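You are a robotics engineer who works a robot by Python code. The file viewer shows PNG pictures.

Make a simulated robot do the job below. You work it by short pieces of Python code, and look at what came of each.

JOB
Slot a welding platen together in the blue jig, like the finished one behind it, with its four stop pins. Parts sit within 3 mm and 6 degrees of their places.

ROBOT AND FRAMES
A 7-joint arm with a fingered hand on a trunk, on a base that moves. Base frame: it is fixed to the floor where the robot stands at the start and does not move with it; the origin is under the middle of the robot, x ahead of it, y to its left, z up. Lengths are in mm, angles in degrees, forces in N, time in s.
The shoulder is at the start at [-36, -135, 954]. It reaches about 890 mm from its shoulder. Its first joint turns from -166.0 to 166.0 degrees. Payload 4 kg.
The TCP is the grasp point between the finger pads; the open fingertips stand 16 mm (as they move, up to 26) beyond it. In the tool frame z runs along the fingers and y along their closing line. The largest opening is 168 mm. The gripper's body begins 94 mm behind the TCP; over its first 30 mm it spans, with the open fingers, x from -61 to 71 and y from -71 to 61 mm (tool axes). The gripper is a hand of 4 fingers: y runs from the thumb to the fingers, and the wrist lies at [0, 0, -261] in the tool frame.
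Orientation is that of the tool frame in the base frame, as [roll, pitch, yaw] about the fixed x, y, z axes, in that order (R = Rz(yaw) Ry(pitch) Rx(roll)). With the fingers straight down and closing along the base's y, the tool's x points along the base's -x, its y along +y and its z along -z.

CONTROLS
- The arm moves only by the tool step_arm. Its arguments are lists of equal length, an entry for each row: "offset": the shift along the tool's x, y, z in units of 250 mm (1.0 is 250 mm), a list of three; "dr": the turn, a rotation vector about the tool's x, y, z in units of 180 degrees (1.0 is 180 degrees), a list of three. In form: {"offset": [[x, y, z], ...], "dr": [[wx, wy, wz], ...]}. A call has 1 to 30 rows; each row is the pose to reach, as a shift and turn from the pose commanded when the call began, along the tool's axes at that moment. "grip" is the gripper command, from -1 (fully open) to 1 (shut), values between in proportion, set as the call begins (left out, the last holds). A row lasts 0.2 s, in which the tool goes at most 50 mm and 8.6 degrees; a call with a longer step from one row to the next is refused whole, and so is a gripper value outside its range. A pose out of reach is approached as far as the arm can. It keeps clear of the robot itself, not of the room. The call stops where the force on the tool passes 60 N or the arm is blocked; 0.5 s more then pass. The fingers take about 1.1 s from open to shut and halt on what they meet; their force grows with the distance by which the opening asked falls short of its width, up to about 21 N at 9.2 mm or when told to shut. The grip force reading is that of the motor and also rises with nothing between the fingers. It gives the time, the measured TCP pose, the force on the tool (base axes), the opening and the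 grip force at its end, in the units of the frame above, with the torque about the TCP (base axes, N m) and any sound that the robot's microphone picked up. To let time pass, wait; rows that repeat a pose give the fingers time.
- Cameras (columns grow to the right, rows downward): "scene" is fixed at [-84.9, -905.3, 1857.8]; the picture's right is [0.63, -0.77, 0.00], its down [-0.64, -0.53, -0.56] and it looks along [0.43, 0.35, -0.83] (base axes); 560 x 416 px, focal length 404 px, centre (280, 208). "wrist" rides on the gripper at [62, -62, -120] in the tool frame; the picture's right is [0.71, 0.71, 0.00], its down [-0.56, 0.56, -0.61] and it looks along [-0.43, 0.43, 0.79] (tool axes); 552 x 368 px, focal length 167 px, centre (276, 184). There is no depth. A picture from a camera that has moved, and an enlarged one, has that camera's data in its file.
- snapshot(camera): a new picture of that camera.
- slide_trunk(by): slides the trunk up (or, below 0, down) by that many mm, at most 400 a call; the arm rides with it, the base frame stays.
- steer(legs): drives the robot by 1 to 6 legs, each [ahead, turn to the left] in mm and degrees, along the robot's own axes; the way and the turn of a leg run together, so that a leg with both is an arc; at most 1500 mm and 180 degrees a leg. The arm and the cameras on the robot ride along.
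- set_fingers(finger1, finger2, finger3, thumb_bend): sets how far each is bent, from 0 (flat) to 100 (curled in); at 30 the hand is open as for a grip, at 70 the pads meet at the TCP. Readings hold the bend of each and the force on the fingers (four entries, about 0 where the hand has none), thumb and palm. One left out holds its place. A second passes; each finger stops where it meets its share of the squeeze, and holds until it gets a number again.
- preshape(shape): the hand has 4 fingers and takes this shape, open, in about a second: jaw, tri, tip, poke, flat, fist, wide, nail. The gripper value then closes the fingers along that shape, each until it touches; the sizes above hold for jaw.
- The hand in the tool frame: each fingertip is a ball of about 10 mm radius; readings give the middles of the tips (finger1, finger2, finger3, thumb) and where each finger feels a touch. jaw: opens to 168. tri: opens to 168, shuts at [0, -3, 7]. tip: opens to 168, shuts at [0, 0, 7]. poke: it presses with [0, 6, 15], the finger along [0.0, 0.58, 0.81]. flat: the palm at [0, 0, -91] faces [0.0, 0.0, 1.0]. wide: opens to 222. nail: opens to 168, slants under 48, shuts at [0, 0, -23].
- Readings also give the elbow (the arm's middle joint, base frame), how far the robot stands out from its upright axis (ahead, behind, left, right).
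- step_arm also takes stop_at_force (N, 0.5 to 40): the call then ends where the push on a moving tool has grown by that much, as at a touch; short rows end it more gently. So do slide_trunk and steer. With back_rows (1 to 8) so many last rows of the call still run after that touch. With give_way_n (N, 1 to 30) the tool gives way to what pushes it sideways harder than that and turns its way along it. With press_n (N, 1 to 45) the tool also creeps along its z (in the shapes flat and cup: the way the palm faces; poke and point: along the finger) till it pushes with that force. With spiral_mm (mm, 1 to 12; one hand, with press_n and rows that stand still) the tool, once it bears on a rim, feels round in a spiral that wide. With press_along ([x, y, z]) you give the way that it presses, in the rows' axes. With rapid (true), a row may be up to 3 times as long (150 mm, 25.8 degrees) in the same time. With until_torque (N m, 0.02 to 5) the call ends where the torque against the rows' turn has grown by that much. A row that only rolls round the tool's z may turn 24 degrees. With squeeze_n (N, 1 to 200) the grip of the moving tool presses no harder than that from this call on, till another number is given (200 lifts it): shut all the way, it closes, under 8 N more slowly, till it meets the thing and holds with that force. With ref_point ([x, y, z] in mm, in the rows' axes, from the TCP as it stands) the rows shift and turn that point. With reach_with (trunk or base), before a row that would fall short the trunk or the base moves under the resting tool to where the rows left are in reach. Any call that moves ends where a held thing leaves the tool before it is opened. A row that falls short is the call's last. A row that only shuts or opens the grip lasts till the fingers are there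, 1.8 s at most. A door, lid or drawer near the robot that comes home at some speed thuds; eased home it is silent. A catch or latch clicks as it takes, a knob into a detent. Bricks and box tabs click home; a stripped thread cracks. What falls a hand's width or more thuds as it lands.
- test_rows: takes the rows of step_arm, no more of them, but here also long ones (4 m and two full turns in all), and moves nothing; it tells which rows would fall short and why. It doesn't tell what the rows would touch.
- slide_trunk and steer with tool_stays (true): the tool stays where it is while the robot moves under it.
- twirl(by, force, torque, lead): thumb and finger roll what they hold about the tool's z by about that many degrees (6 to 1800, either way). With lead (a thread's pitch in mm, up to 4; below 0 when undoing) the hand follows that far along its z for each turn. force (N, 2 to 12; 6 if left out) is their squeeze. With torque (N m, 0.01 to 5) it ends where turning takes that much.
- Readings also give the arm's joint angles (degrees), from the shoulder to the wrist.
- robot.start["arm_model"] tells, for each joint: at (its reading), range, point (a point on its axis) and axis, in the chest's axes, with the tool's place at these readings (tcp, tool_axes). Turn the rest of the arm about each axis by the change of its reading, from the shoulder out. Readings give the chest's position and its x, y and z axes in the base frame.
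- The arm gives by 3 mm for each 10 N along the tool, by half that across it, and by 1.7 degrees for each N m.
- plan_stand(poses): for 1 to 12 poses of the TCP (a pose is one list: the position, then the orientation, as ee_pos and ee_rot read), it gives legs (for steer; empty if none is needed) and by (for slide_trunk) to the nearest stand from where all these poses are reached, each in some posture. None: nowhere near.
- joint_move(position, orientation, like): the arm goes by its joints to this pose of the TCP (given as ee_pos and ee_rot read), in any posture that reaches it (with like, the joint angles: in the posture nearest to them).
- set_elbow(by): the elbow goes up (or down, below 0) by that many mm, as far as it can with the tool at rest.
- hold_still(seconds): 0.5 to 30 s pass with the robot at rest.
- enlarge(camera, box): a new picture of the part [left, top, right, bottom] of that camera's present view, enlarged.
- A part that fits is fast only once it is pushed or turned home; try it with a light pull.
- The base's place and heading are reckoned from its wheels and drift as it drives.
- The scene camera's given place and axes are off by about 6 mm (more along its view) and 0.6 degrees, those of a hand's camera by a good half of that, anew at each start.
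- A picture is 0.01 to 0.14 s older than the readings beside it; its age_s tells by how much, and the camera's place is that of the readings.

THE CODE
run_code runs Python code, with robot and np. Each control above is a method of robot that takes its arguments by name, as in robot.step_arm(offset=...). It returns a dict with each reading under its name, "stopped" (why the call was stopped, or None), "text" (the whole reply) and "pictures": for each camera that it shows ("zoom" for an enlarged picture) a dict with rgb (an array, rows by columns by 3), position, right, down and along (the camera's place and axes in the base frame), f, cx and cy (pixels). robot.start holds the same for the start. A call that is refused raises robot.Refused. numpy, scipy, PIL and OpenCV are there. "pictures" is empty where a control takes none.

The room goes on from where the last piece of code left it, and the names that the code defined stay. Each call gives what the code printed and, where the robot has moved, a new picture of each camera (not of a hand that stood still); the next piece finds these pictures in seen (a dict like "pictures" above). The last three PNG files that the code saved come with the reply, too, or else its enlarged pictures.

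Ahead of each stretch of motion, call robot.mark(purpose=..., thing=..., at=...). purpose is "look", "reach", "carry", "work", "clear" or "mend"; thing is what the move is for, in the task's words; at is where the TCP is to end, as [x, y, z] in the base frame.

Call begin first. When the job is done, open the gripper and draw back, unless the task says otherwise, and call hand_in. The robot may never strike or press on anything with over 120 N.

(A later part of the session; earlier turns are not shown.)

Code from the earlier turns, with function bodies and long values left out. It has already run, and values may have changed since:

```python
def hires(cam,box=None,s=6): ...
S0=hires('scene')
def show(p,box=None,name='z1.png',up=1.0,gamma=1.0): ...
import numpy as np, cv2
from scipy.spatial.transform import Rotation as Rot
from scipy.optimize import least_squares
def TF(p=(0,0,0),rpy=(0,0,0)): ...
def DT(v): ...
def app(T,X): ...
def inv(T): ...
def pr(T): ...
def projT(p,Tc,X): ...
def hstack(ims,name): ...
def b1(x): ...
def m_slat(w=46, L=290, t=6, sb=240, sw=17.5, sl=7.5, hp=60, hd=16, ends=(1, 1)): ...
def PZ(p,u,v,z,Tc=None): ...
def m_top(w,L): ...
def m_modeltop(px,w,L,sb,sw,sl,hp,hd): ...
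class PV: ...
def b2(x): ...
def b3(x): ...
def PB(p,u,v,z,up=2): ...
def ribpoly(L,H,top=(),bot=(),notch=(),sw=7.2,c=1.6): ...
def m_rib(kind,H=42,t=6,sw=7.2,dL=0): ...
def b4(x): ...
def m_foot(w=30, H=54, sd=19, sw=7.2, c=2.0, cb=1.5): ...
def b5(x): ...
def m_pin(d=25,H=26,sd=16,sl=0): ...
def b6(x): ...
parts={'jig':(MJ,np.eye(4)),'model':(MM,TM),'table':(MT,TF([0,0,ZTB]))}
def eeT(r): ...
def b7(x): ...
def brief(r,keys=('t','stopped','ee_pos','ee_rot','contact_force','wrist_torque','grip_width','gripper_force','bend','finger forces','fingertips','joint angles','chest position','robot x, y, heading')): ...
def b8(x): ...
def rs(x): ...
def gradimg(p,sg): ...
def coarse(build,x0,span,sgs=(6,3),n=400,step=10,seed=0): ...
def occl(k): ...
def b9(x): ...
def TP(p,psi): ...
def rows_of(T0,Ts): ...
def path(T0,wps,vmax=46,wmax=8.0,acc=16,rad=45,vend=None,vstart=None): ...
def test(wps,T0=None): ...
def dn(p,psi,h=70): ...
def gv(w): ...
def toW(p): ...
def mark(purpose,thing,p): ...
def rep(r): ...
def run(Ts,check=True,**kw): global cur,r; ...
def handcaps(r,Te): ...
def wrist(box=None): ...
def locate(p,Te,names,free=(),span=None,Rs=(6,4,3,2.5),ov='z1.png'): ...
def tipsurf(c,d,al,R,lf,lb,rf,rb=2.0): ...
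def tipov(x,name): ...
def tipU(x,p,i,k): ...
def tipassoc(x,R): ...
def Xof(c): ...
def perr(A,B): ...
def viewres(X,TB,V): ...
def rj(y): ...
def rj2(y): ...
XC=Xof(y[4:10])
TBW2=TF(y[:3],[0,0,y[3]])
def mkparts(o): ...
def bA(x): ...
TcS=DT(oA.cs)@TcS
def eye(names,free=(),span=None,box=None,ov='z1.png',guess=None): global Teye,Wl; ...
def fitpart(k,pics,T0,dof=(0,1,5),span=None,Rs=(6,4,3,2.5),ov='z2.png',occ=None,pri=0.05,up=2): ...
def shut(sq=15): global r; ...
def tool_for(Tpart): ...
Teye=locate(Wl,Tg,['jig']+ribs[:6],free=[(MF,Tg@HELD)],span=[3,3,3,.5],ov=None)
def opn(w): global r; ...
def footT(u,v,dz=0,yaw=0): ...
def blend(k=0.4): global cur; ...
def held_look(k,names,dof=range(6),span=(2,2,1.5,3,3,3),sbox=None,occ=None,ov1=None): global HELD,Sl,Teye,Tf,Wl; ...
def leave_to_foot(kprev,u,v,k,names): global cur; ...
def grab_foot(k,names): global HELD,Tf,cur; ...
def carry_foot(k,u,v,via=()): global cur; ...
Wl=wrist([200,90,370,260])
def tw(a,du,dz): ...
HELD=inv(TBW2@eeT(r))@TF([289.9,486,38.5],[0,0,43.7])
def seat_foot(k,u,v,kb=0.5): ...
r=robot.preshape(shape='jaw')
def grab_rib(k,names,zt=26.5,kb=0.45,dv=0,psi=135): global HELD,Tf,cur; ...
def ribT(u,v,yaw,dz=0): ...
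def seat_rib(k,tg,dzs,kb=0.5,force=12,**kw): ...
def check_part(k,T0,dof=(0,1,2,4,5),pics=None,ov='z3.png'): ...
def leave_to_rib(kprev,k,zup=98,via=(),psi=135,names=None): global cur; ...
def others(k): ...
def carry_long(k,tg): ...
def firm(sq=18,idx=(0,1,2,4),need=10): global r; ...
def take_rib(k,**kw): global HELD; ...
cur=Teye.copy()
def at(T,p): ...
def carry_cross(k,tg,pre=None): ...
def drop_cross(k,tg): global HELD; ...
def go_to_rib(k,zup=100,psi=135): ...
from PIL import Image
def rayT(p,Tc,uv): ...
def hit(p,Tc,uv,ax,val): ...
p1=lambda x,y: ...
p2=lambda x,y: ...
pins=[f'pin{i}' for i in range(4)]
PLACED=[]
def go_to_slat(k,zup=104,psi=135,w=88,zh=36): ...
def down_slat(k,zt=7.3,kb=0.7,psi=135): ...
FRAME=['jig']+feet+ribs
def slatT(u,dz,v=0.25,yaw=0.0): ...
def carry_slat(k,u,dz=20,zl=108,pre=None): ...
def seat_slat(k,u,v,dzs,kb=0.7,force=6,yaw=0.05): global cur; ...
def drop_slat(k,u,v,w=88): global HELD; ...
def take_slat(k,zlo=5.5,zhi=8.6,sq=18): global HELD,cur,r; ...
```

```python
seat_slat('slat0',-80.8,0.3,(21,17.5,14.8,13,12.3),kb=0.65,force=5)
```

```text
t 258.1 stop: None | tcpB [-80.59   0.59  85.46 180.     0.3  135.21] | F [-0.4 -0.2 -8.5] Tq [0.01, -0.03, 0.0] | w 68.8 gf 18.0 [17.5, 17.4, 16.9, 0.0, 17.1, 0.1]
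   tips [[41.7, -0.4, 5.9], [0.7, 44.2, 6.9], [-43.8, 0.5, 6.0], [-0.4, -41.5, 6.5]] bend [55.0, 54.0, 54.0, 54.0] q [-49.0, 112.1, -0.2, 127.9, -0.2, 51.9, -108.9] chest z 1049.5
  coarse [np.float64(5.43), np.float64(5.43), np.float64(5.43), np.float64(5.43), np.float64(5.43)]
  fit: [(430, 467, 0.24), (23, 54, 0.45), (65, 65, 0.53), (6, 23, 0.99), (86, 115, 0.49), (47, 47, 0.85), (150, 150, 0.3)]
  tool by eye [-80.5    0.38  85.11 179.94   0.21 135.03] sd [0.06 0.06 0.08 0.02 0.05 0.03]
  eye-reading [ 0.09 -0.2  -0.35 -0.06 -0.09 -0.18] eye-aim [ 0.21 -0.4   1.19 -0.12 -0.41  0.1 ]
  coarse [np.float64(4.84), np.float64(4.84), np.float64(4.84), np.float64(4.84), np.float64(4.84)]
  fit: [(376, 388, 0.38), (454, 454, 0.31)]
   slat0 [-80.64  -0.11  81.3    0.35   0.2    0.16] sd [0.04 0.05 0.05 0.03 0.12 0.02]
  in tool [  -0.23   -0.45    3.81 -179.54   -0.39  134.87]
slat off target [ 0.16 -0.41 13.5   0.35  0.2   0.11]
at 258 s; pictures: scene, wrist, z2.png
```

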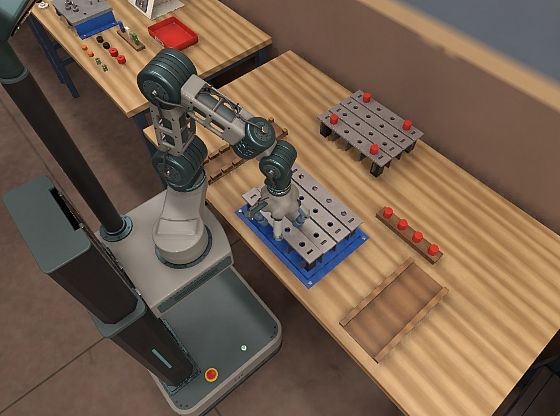

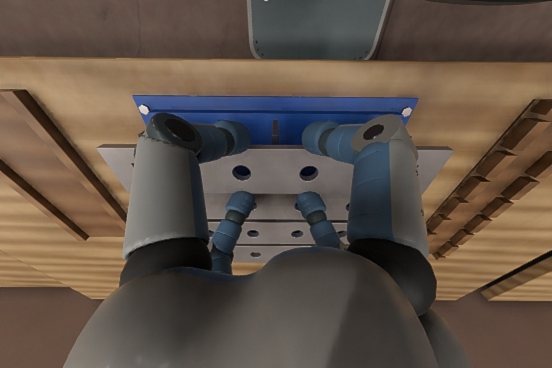

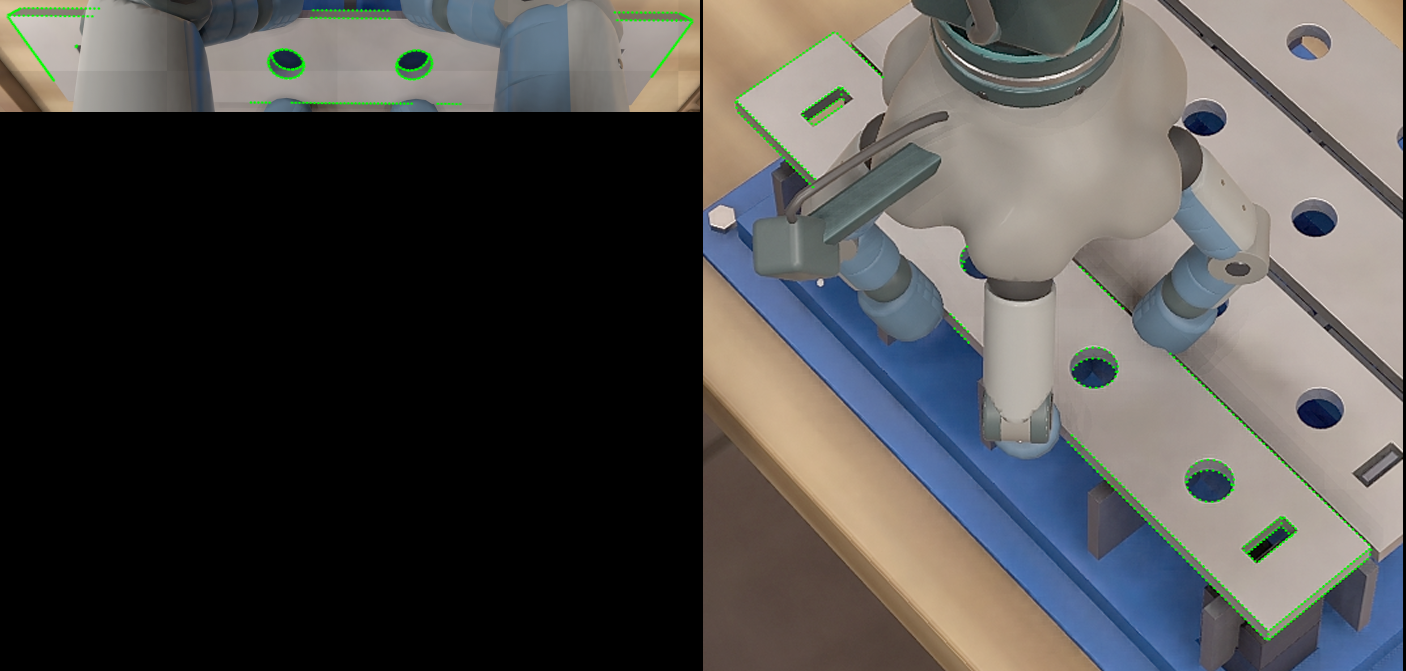

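```python
drop_slat('slat0',-80.5,0.1,w=82)
```

```text
t 259.1 stop: None | tcpB [-82.55  -0.37  86.26 180.     0.3  135.11] | F [-0.8 -1.   0.6] Tq [0.01, 0.01, 0.04] | w 81.5 gf 0.0 [0.0, 0.0, 0.0, 0.1, 0.0, 0.0]
   tips [[49.8, 0.0, 6.2], [0.8, 50.0, 6.7], [-49.7, 0.0, 6.8], [-0.4, -49.7, 5.8]] bend [51.0, 51.0, 51.0, 50.0] q [-48.9, 112.2, -0.1, 127.9, -0.2, 51.8, -109.1] chest z 1049.6
['chest axes: [[0.982, -0.1891, 0.0], [0.1891, 0.982, -0.0001], [0.0, 0.0001, 1.0]]', 'stops so far: 2'] None
  coarse [np.float64(5.78), np.float64(5.78), np.float64(5.78), np.float64(5.78), np.float64(5.78)]
  fit: [(311, 326, 0.21), (21, 23, 0.42), (3, 3, 0.35), (59, 59, 0.79), (3, 3, 0.52), (91, 120, 0.39), (190, 190, 0.23), (158, 158, 0.43)]
  tool by eye [-81.13  -0.51  85.   179.89   0.4  135.03] sd [0.06 0.06 0.06 0.02 0.05 0.05]
  eye-reading [ 1.43 -0.13 -1.26 -0.11  0.1  -0.09] eye-aim [-0.42 -1.29  1.08 -0.18 -0.23  0.1 ]
  coarse [np.float64(5.44), np.float64(5.44), np.float64(5.44), np.float64(5.44), np.float64(5.43)]
  fit: [(341, 343, 0.3), (429, 431, 0.13)]
   slat0 [-80.78  -0.65  67.77   0.11  -0.01   0.01] sd [0.04 0.05 0.06 0.03 0.12 0.02]
  in tool [  -0.23    0.11   17.23 -179.69   -0.35  135.01]
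slat off target [-0.28 -0.75 -0.03  0.11 -0.01  0.01]
at 259 s; pictures: scene, wrist, z2.png
```

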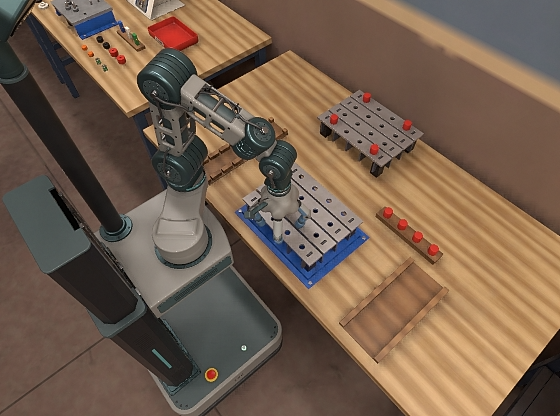

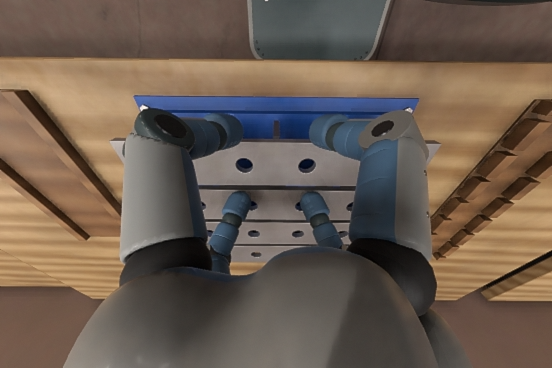

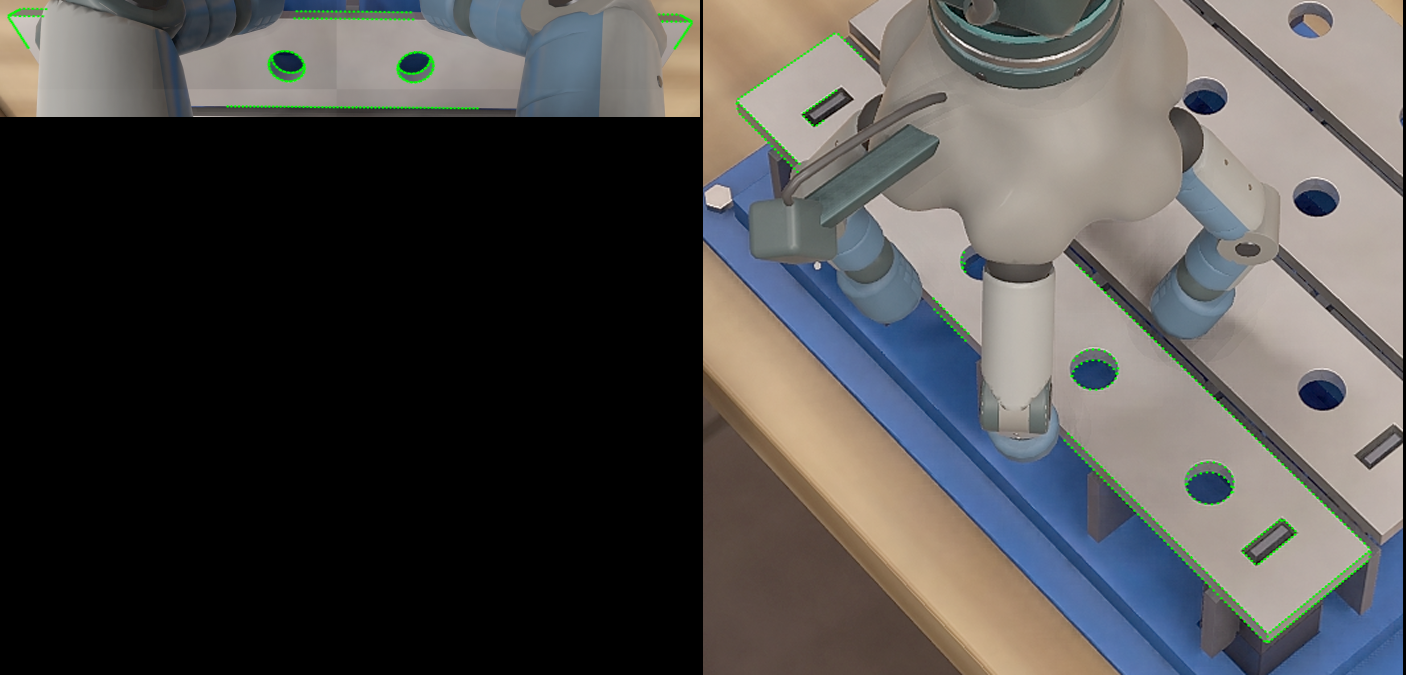

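```python
PLACED.append('slat0')
print(TcS[:3,3],[pr(parts[k][1])[:3] for k in pins])
for (u,v) in [(-81,90),(-81,-90),(81,90),(81,-90)]:
    for psi in (135,90):
        Ts=[TP([-80,0,110],135),TP([u,v,118],psi),TP([u,v,126],psi),TP([u,v,88],psi)]
        t=robot.test_rows(**rows_of(cur,Ts));print(u,v,psi,t['text'][:400].split('\nfingertips')[0])
A=hires('scene',[365,195,455,275]);show(A,None,'z1.png',up=2)
```

```text
[-463.08 -457.06 1043.57] [array([ 214.45, -156.  ,   26.4 ]), array([ 214.45, -212.  ,   26.4 ]), array([ 214.45, -268.  ,   26.4 ]), array([ 214.45, -324.  ,   26.4 ])]
-81 90 135 every row is in reach
-81 90 90 every row is in reach
-81 -90 135 every row is in reach
-81 -90 90 every row is in reach
81 90 135 every row is in reach
81 90 90 every row is in reach
81 -90 135 every row is in reach
81 -90 90 every row is in reach
at 259 s; pictures: scene, wrist, z1.png
```

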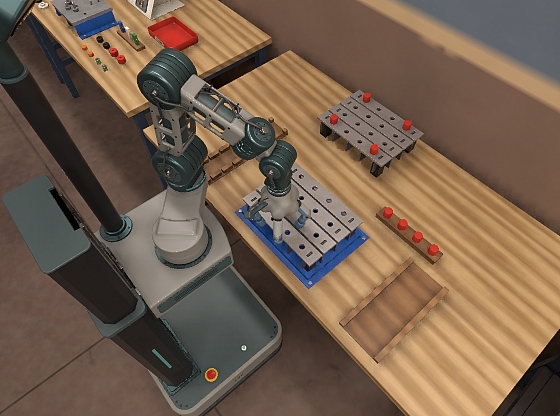

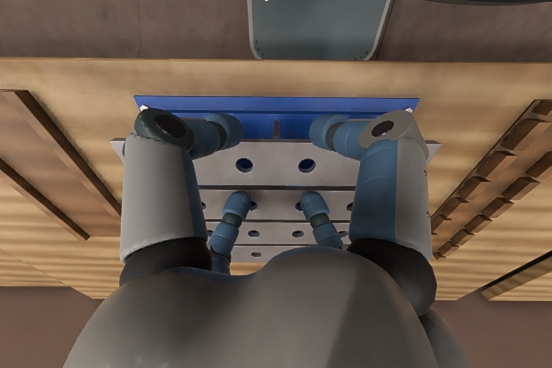

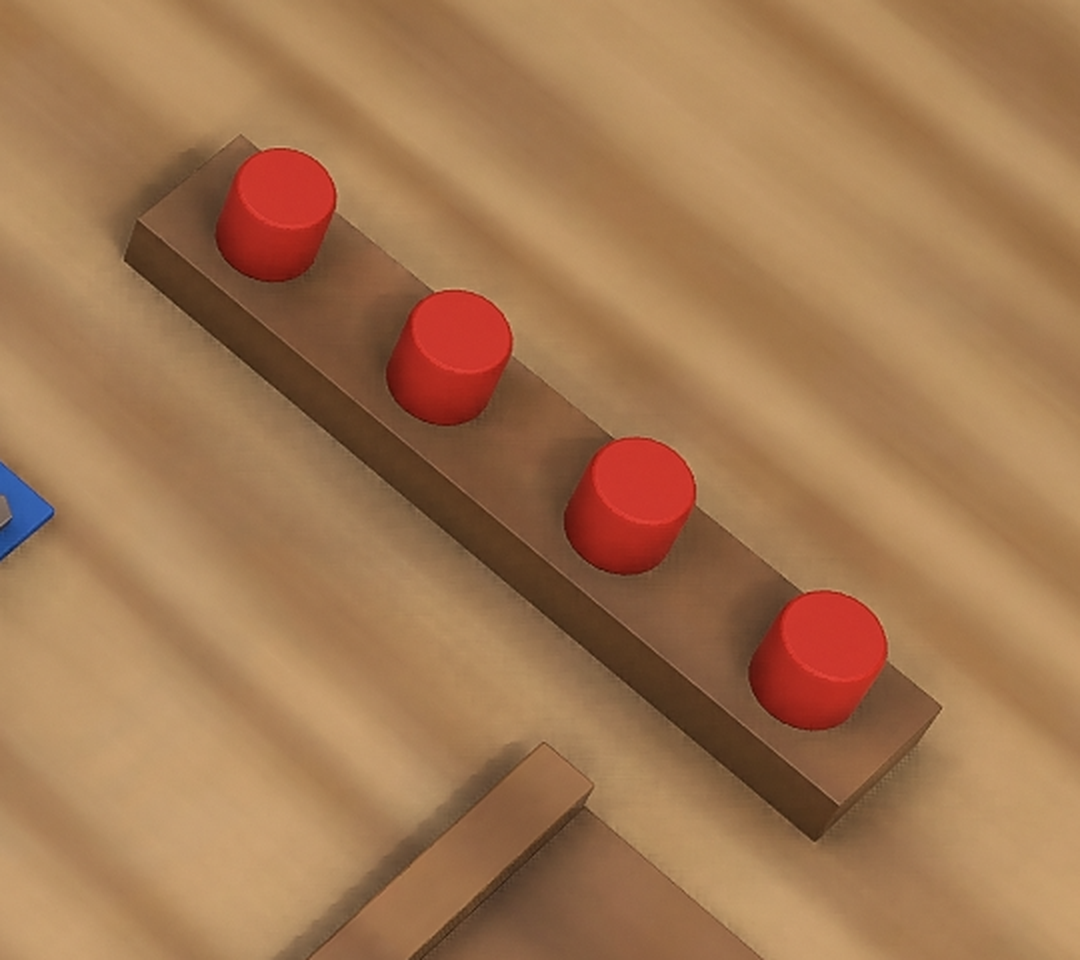

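```python
PSTORE=list(pins);PSET=[]
def go_to_pin(k,zup=108,z2=92,psi=135,w=44,zh=52,pre=None):
    p0=cur[:3,3];ps0=pr(cur)[5]
    T=parts[k][1];H=TP([T[0,3],T[1,3],zh],psi);d=p0[:2]-T[:2,3];d/=np.linalg.norm(d)
    mark('reach','stop pin',H)
    Ts=path(cur,(pre or [TP([p0[0],p0[1],zup],ps0)])+[TP([T[0,3]+d[0]*25,T[1,3]+d[1]*25,z2],psi),H],vmax=46,acc=14,rad=[12]*(len(pre) if pre else 1)+[30])
    for t in Ts: print(pr(t)[[0,1,2,5]].round(0),end=' ')
    run(Ts,grip=gv(w))
    eye(PSTORE+PLACED+['jig','model'],span=[4,4,4,.7],ov='z1.png')
blend(0.5)
go_to_pin('pin0',zup=106,z2=96)
```

```text
[-81.   0.  97. 135.] [-62. -10. 105. 135.] [-28. -28. 104. 135.] [ 12. -49. 103. 135.] [ 51. -70. 101. 135.] [ 91. -91. 100. 135.] [ 130. -112.   98.  135.] [ 170. -132.   97.  135.] [ 199. -148.   81.  135.] [ 210. -154.   61.  135.] [ 214. -156.   52.  135.] t 261.6 stop: None | tcpB [ 212.13 -154.73   50.46  180.     -0.2   135.21] | F [ 0.9  0.4 -0.7] Tq [-0.01, 0.02, 0.0] | w 44.2 gf 0.0 [0.0, 0.1, 0.0, 0.0, 0.0, 0.0]
   tips [[31.7, 0.2, 7.1], [-0.1, 32.1, 6.6], [-31.0, 0.0, 5.6], [-0.2, -31.5, 7.4]] bend [60.0, 60.0, 60.0, 60.0] q [-15.0, 55.7, 46.8, 64.7, 0.2, 68.7, -86.8] chest z 1048.4
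  coarse [np.float64(5.86), np.float64(5.86), np.float64(5.86), np.float64(5.86), np.float64(5.86)]
  fit: [(91, 107, 0.85), (27, 33, 0.44), (105, 118, 0.58), (342, 344, 0.3), (404, 405, 0.31)]
  tool by eye [ 213.16 -155.34   50.18 -179.88   -0.22  135.04] sd [0.06 0.05 0.05 0.01 0.01 0.03]
  eye-reading [ 1.03 -0.61 -0.28  0.12 -0.02 -0.17] eye-aim [-1.29  0.66 -1.82  0.12 -0.22  0.04]
at 262 s; pictures: scene, wrist, z1.png
```

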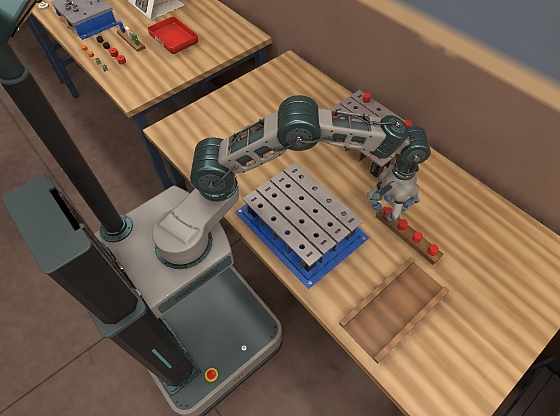

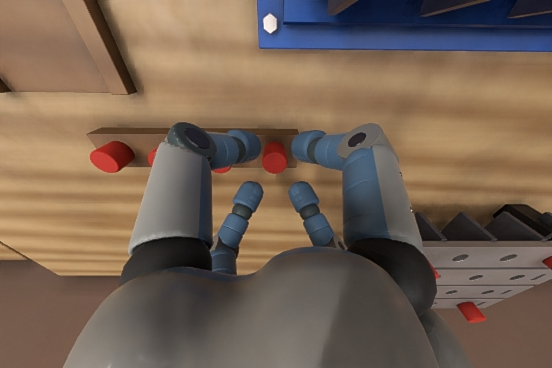

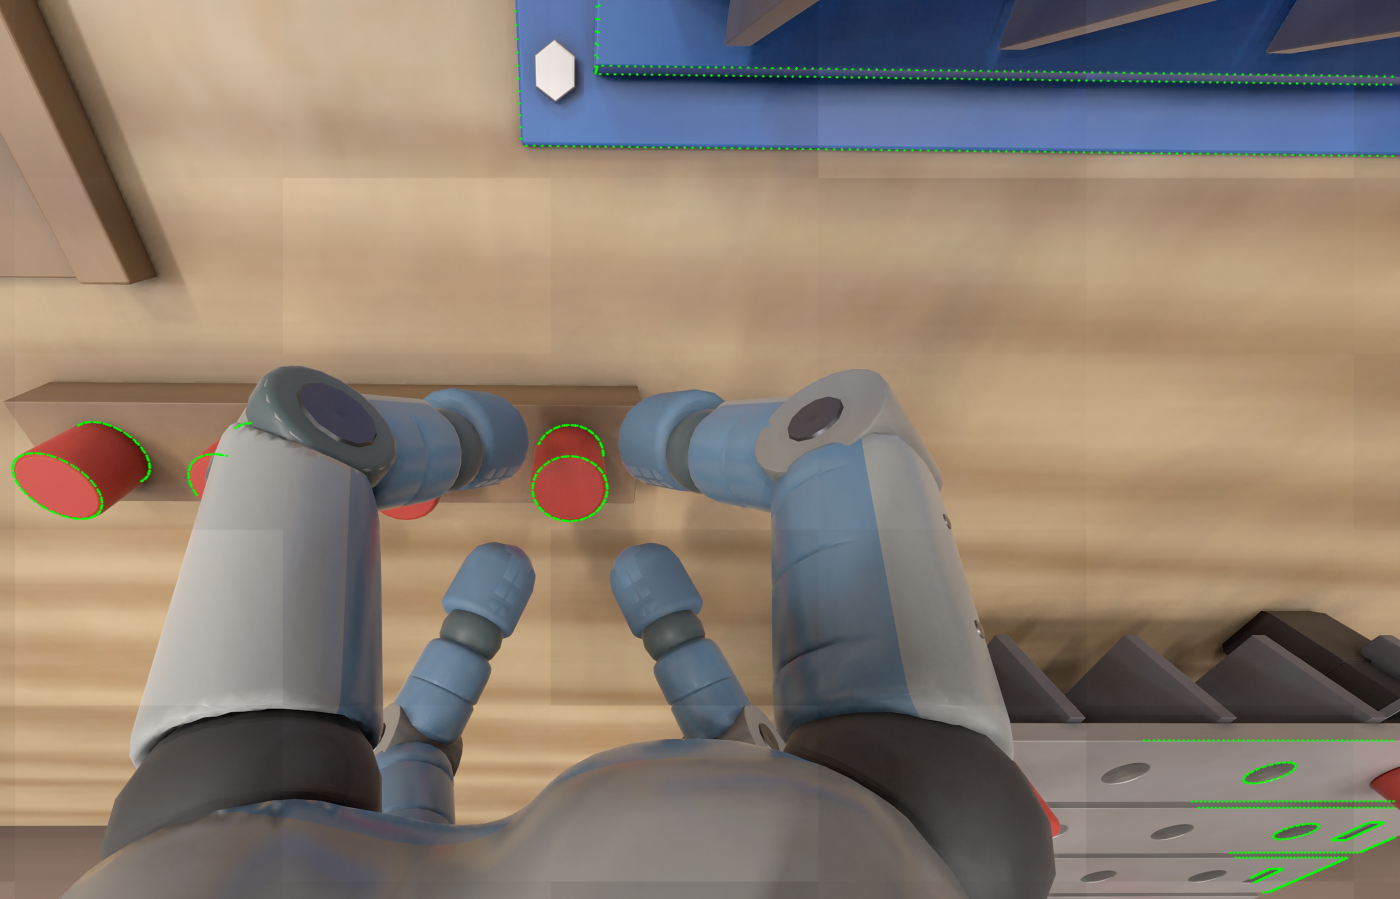

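```python
def down_pin(k,zt=23.6,kb=0.65,psi=135):
    T=parts[k][1];blend(kb);G=TP([T[0,3],T[1,3],zt],psi);mark('reach','stop pin',G)
    run(path(cur,[G],vmax=16,acc=6))
    eye(PSTORE+PLACED+['jig','model'],span=[3,3,3,.5],ov='z1.png')
    Tp=fitpart(k,[(Wl,Teye@XC,handcaps(r,Teye))],T,dof=(0,1),ov=None,Rs=(4,3,2.5));parts[k]=(parts[k][0],Tp)
    print('offset',Tp[:3,3]-Teye[:3,3])
down_pin('pin0')
```

```text
t 262.7 stop: None | tcpB [ 213.69 -156.08   24.96  180.     -0.2   135.11] | F [-0.5 -0.1  0.8] Tq [-0.04, -0.02, -0.04] | w 44.2 gf 0.0 [0.1, 0.1, 0.1, 0.0, 0.0, 0.0]
   tips [[31.7, 0.2, 7.1], [-0.1, 32.1, 6.6], [-31.0, 0.0, 5.6], [-0.2, -31.5, 7.4]] bend [60.0, 60.0, 60.0, 60.0] q [-15.2, 55.8, 49.2, 65.8, 0.1, 65.1, -86.6] chest z 1048.4
  coarse [np.float64(5.9), np.float64(5.9), np.float64(5.9), np.float64(5.9), np.float64(5.9)]
  fit: [(108, 126, 0.84), (44, 53, 0.9), (114, 126, 0.69), (279, 284, 0.41), (168, 168, 0.37)]
  tool by eye [ 214.52 -156.07   24.08 -179.92   -0.08  135.01] sd [0.05 0.05 0.04 0.01 0.02 0.03]
  eye-reading [ 0.84  0.01 -0.88  0.08  0.12 -0.1 ] eye-aim [ 0.07 -0.07  0.48  0.08 -0.08  0.01]
  fit: [(120, 144, 0.62)]
   pin0 [ 214.29 -156.26   26.4     0.      0.      0.  ] sd [0.06 0.07]
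offset [-0.23 -0.19  2.32]
at 263 s; pictures: scene, wrist, z1.png
```

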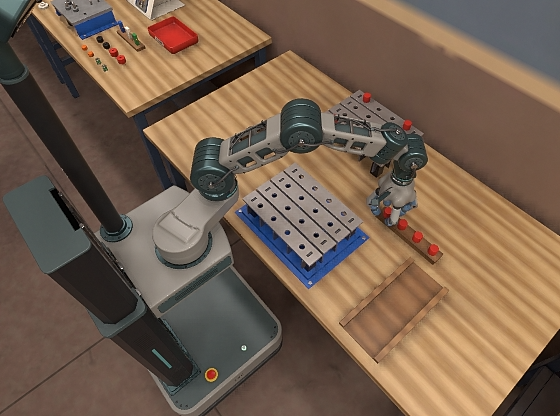

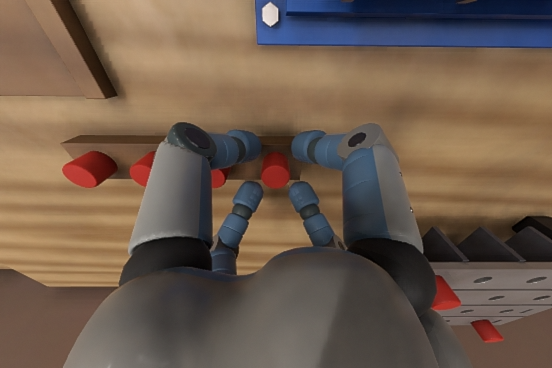

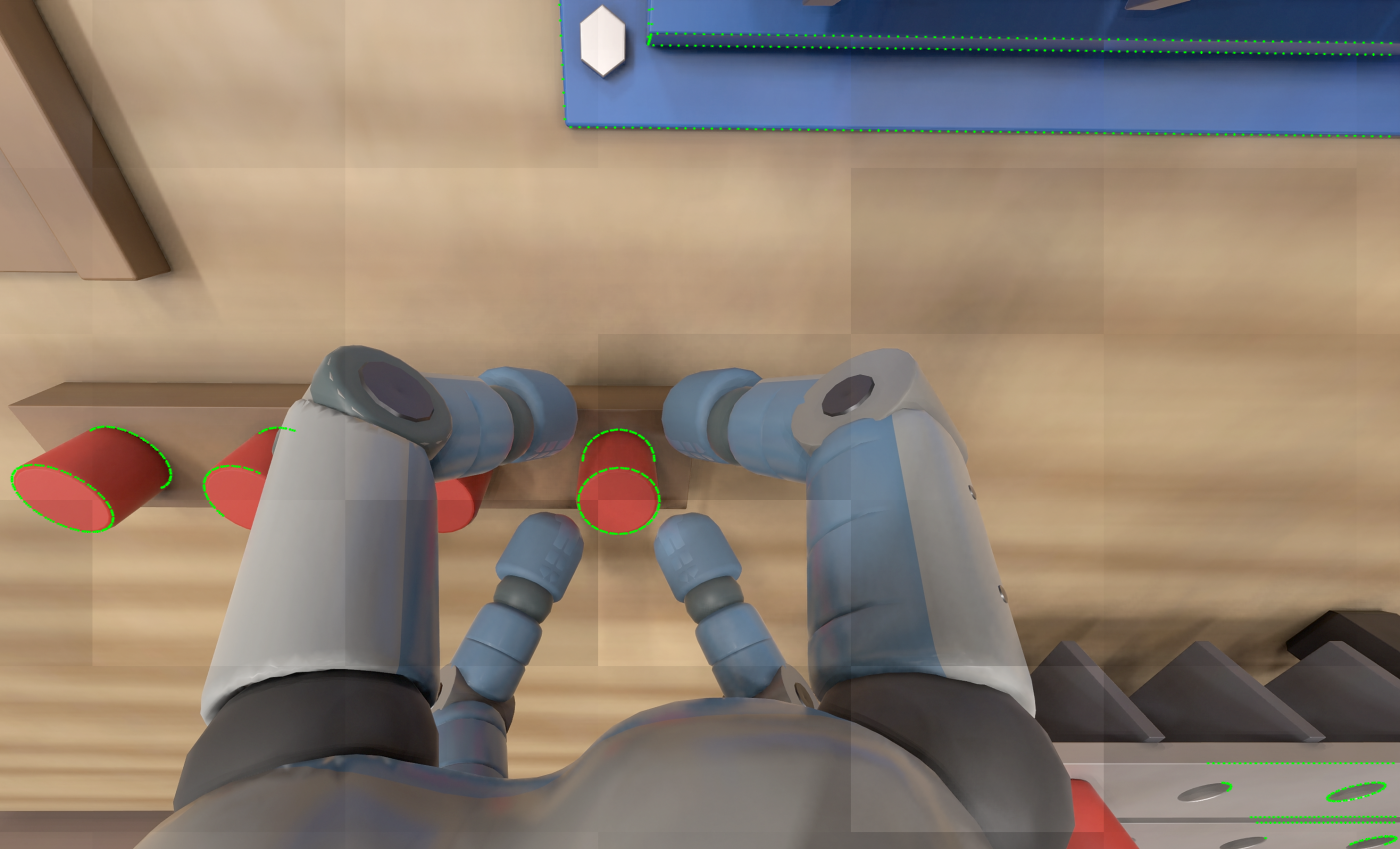

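```python
def hole(k,sv): return app(parts[k][1],np.array([0,90.*sv,0]))
def take_pin(k,sq=12):
    global HELD
    d=parts[k][1][:3,3]-Teye[:3,3];assert np.abs(d[:2]).max()<1.8 and -1<d[2]<5,d
    shut(sq);firm(need=6);PSTORE.remove(k)
    HELD=TF([0,0,-d[2]])@DT([0,0,0,180,0,0]);print(r['fingertips'],r['finger forces'])
def carry_pin(k,h,psi,zh=118,z1=72,mid=None):
    blend(0.4);p0=cur[:3,3];H=TP([h[0],h[1],zh],psi);mark('carry','stop pin',H)
    d=h[:2]-p0[:2];L=np.linalg.norm(d);d/=L
    m=mid or 75
    wps=[TP([p0[0],p0[1],z1],135),TP([*(p0[:2]+d*m),zh+8],135+(psi-135)*m/L),TP([*(h[:2]-d*22),zh+6],psi),H]
    Ts=path(cur,wps,vmax=42,wmax=7.5,acc=10,rad=[18,35,14])
    for t in Ts: print(pr(t)[[0,1,2,5]].round(0),end=' ')
    run(Ts)
take_pin('pin0')
h=hole('slat0',1);print(h)
carry_pin('pin0',h,100)
parts['pin0']=(parts['pin0'][0],TF([0,0,-999]))
eye(FRAME+PLACED,span=[4,4,4,.7],ov='z1.png')
u=projT(S0,TcS,np.array([Teye[:3,3]-[0,0,20]]))[0]/6
Sl=hires('scene',[u[0]-22,u[1]-22,u[0]+22,u[1]+22]);show(Sl,None,'z2.png',up=3.5)
Wz=wrist([236,120,316,200]);show(Wz,None,'z3.png',up=2)
```

```text
t 264.3 stop: None | tcpB [ 213.78 -156.06   24.46  180.     -0.1   135.21] | F [-0.  -0.4 -0.2] Tq [-0.02, -0.05, -0.01] | w 21.8 gf 11.6 [9.7, 11.0, 9.9, 0.0, 11.6, 0.1]
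   tips [[18.1, -0.2, 5.9], [0.7, 19.9, 5.4], [-22.8, -0.3, 5.3], [-0.2, -19.3, 5.7]] bend [66.0, 65.0, 64.0, 65.0] q [-15.2, 55.8, 49.2, 65.9, 0.1, 65.0, -86.7] chest z 1048.3
   touch [[10.6, 0.2, 6.0], [-0.5, 12.4, 5.7], [-15.3, -0.3, 6.3], [-1.2, -12.4, 5.9]]
[[18.1, -0.2, 5.9], [0.7, 19.9, 5.4], [-22.8, -0.3, 5.3], [-0.2, -19.3, 5.7]] [9.7, 11.0, 9.9, 0.0, 11.6, 0.1]
[-80.81  89.35  67.95]
[ 214. -156.   35.  135.] [ 214. -156.   55.  135.] [ 204. -147.   82.  134.] [ 179. -127.  105.  131.] [ 150. -103.  123.  128.] [119. -76. 126. 123.] [ 86. -50. 125. 119.] [ 54. -23. 125. 115.] [ 22.   4. 125. 111.] [-10.  30. 124. 107.] [-39.  55. 124. 103.] [-60.  72. 124. 100.] [-74.  84. 120. 100.] [-81.  89. 118. 100.] t 267.6 stop: None | tcpB [-82.68  89.2  117.46 179.9    0.1  100.01] | F [ 0.6 -0.8 -0.6] Tq [0.02, -0.02, 0.0] | w 22.0 gf 11.3 [9.9, 11.5, 11.4, 0.0, 11.4, 0.0]
   tips [[18.1, -0.2, 5.9], [0.7, 19.9, 5.4], [-21.2, -0.1, 6.6], [-0.2, -19.3, 5.7]] bend [66.0, 65.0, 65.0, 65.0] q [-60.5, 110.3, -13.0, 133.6, -0.2, 59.4, -60.6] chest z 1048.9
  coarse [np.float64(5.41), np.float64(5.41), np.float64(5.41), np.float64(5.41), np.float64(5.41)]
  fit: [(380, 382, 0.46), (77, 79, 0.93), (4, 19, 0.66), (40, 42, 0.46), (1, 1, 1.79), (112, 128, 0.99), (107, 122, 0.32), (30, 45, 0.44), (121, 121, 0.37), (209, 218, 0.27)]
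  tool by eye [-80.6   89.42 117.83 179.81  -0.04  99.99] sd [0.05 0.06 0.09 0.02 0.04 0.03]
  eye-reading [ 2.08  0.23  0.37 -0.09 -0.14 -0.02] eye-aim [ 0.21  0.08 -0.17 -0.19 -0.04 -0.01]
at 268 s; pictures: scene, wrist, z1.png, z2.png, z3.png
```

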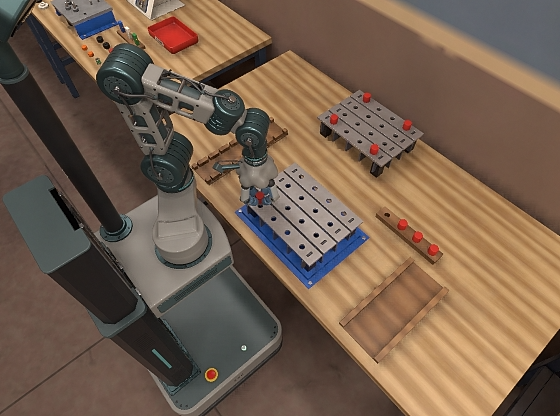

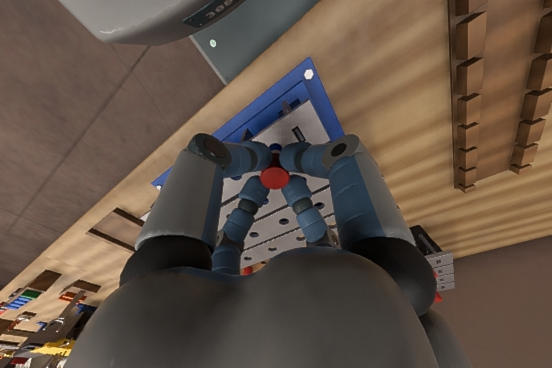

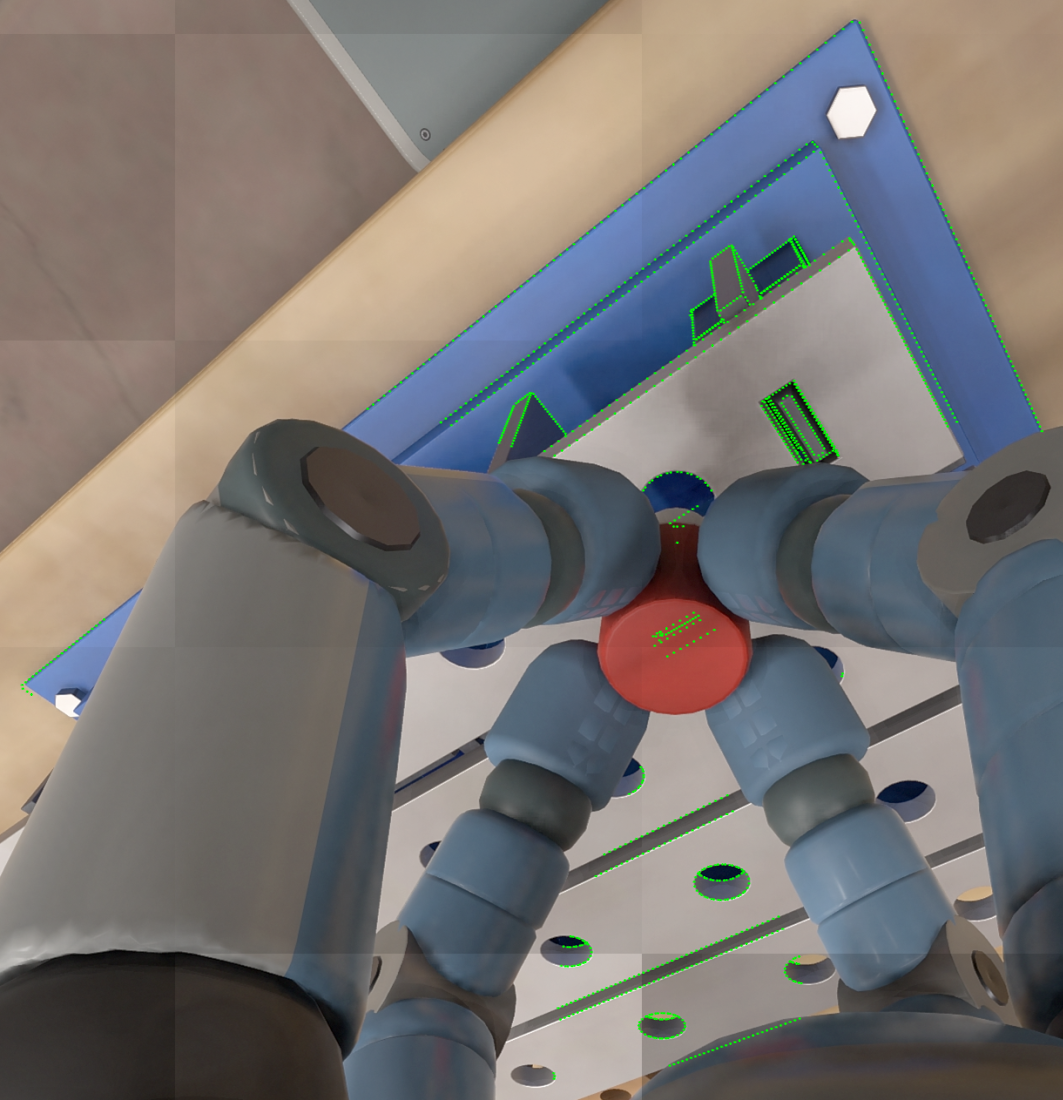

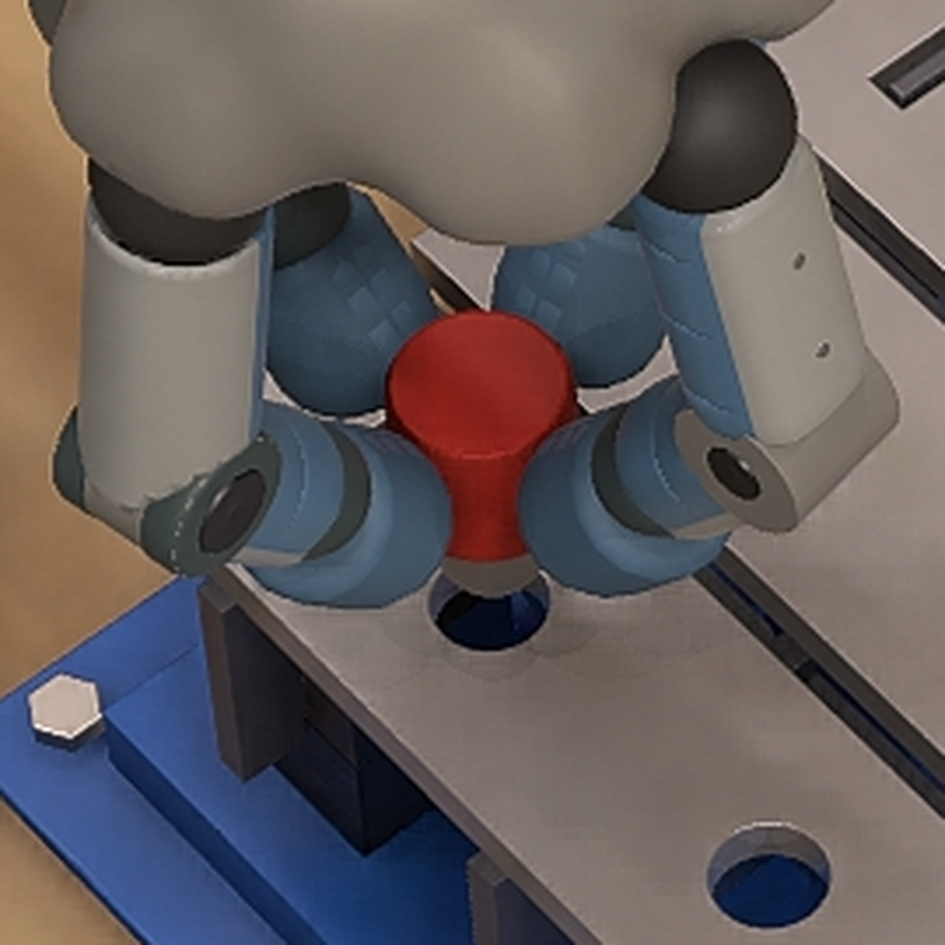

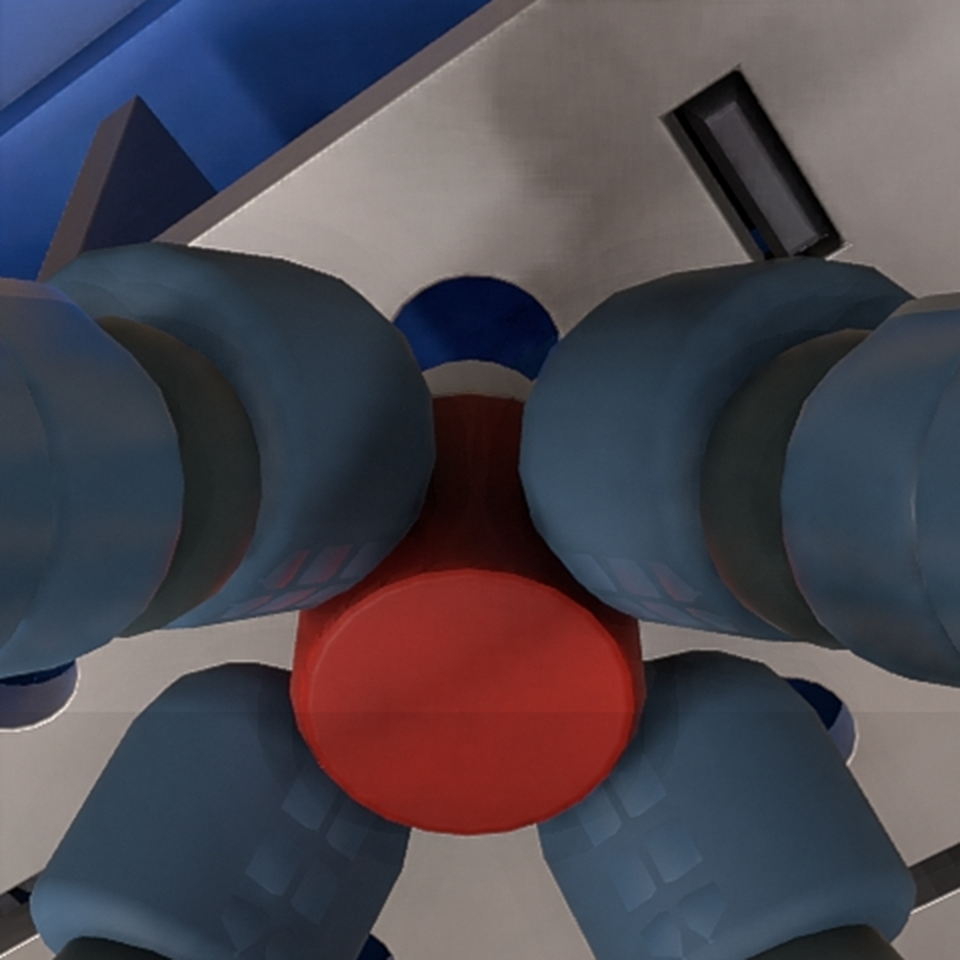

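```python
from scipy.ndimage import gaussian_filter
def ringpts(T,d,z,n=360):
    a=np.linspace(0,2*np.pi,n,endpoint=False);return app(T,np.c_[d/2*np.cos(a),d/2*np.sin(a),np.full(n,z)])
def ringdist(p,Tc,T,d,z,uv):
    q=projT(p,Tc,ringpts(T,d,z,720));c=q.mean(0);out=[]
    for w in uv:
        i=np.argmin(((q-w)**2).sum(1));t=q[(i+1)%len(q)]-q[i-1];n=np.array([t[1],-t[0]]);n/=np.linalg.norm(n)
        out.append((w-q[i])@n*np.sign(n@(q[i]-c)))
    return np.array(out)
Tc=Teye@XC
wS=np.array([(425,371),(450,362),(478,359),(505,365),(533,382)])/2;wB=np.array([(440,397),(478,393),(520,398)])/2
wT=np.array([(307,690),(340,620),(400,583),(470,571),(540,584),(600,625),(633,700),(600,785),(540,823),(470,834),(400,821),(335,775)])/2
wO=np.array([(291,690),(648,690),(300,730),(640,735)])/2
sS=np.array([(443,570),(460,588),(490,596),(520,589),(541,570)])/3.5;sB=np.array([(450,556),(487,563),(525,555)])/3.5
sT=np.array([(390,385),(420,328),(480,310),(540,328),(570,383),(540,438),(480,456),(420,439)])/3.5
T0=TF(Teye[:3,3]+[0,0,2.3])
def resp(x):
    T=T0@DT([*x[:5],0]);L,D,Dt,sd,H=x[5:]
    return np.r_[ringdist(Wz,Tc,T,sd,-H-L,wS),ringdist(Wz,Tc,T,D,-H,wB),ringdist(Wz,Tc,T,Dt,0,wT),ringdist(Wz,Tc,T,D,-1,wO),
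      2*ringdist(Sl,TcS,T,sd,-H-L,sS),2*ringdist(Sl,TcS,T,D,-H,sB),2*ringdist(Sl,TcS,T,Dt,0,sT),(H-24)*3,(sd-16)*1]
s=least_squares(resp,[0,0,0,0,0,14,26,24,16,24],diff_step=None,x_scale=1);print(s.x.round(2),s.fun.round(1))
Tp=T0@DT([*s.x[:5],0]);print(pr(Tp),'tip',app(Tp,np.array([0,0,-s.x[5]-s.x[9]])),'hole',h)
show(Wz,[190,160,290,215],'z1.png',up=10,gamma=0.6);show(Sl,[115,150,170,192],'z2.png',up=16,gamma=0.6)
```

```text
[ 0.51 -1.21  0.61  0.74  0.04 16.05 25.76 23.75 15.19 23.85] [ 0.2 -0.2  0.  -0.2 -0.5 -1.  -0.3  0.5 -0.6  0.3 -0.1 -0.2 -0.2 -0.8 -0.6  0.4  0.3 -0.3 -0.4 -0.9  0.6  0.4 -0.7  0.1  0.   0.5  0.4  0.1 -0.4 -0.1  0.6
  0.   1.   1.5  0.2 -0.2  0.3  1.1  0.2  0.7 -0.4 -0.8]
[-80.09  88.22 120.73   0.74   0.04   0.  ] tip [-80.12  88.73  80.84] hole [-80.81  89.35  67.95]
at 268 s; pictures: z1.png, z2.png
```

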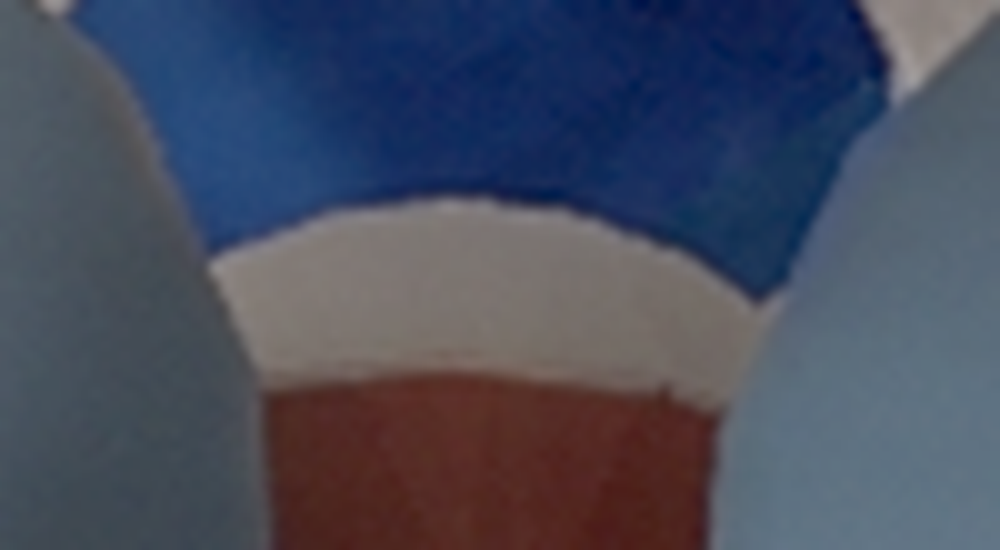

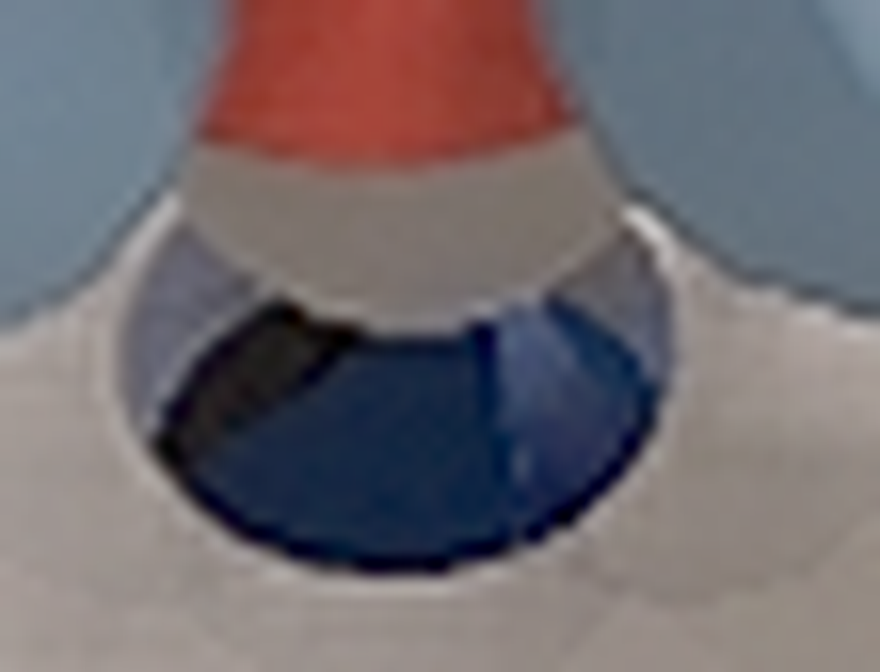

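```python
HELD=inv(Teye)@Tp
def seat_pin(h,kb=0.5,force=5,zs=(116,111,106.5,102,97.5,94,92,91.2),upright=0.6):
    global cur
    blend(kb)
    Tp0=cur@HELD;rv=Rot.from_matrix(Tp0[:3,:3]).as_rotvec()*(1-upright)
    def PT(z):
        T=np.eye(4);T[:3,:3]=Rot.from_rotvec(rv).as_matrix();tip=T[:3,:3]@[0,0,-34.];T[:3,3]=[h[0]-tip[0],h[1]-tip[1],z];return T
    Ts=[tool_for(PT(z)) for z in zs];mark('carry','stop pin',Ts[-1])
    run(Ts,stop_at_force=force)
    print('pin by reading',pr(TBW2@eeT(r)@HELD))
def pin_pics():
    global Sl,Wz
    u=projT(S0,TcS,np.array([Teye[:3,3]-[0,0,12]]))[0]/6
    Sl=hires('scene',[u[0]-20,u[1]-20,u[0]+20,u[1]+20]);Wz=wrist([236,120,316,200])
    hstack([Image.fromarray(Sl['rgb']).resize((700,700),Image.LANCZOS),Image.fromarray(Wz['rgb']).resize((700,700),Image.LANCZOS)],'z2.png')
seat_pin(h)
eye(FRAME+PLACED,span=[3,3,3,.5],ov=None);print('pin by eye',pr(Teye@HELD))
pin_pics()
```

```text
t 269.7 stop: None | tcpB [-81.22  90.68  89.86 179.7    0.4  100.11] | F [ 0.2  0.1 -1.3] Tq [-0.03, 0.02, 0.01] | w 21.5 gf 12.0 [9.2, 11.8, 11.1, 0.0, 11.2, 0.0]
   tips [[18.1, -0.2, 5.9], [0.7, 19.9, 5.4], [-21.2, -0.1, 6.6], [-0.2, -19.3, 5.7]] bend [66.0, 65.0, 65.0, 65.0] q [-60.2, 110.1, -10.5, 137.6, -0.2, 52.5, -60.7] chest z 1048.9
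pin by reading [-80.72  89.49  92.77   0.33  -0.14   0.12]
  coarse [np.float64(5.28), np.float64(5.28), np.float64(5.28), np.float64(5.28), np.float64(5.28)]
  fit: [(349, 354, 0.29), (86, 87, 0.78), (9, 9, 0.71), (66, 66, 0.76), (33, 42, 0.53), (60, 62, 0.47), (126, 126, 0.38), (107, 124, 0.29)]
  tool by eye [-80.87  90.35  89.4  179.71   0.31 100.05] sd [0.05 0.06 0.08 0.03 0.04 0.03]
  eye-reading [ 0.35 -0.33 -0.46  0.01 -0.09 -0.06] eye-aim [ 0.42 -0.02  1.11 -0.19 -0.1   0.06]
pin by eye [-80.36  89.16  92.31   0.42  -0.12   0.06]
Traceback (most recent call last):
  File "code126", line 18, in <module>
    pin_pics()
    ~~~~~~~~^^
  File "code126", line 15, in pin_pics
    hstack([Image.fromarray(Sl['rgb']).resize((700,700),Image.LANCZOS),Image.fromarray(Wz['rgb']).resize((700,700),Image.LANCZOS)],'z2.png')
    ~~~~~~^^^^^^^^^^^^^^^^^^^^^^^^^^^^^^^^^^^^^^^^^^^^^^^^^^^^^^^^^^^^^^^^^^^^^^^^^^^^^^^^^^^^^^^^^^^^^^^^^^^^^^^^^^^^^^^^^^^^^^^^^^^^^^^^^^
AttributeError: 'Image' object has no attribute 'shape'. Did you mean: 'save'?
at 270 s; pictures: scene, wrist, 4405_zoom.png, 4406_zoom.png, 4407_zoom.png
```

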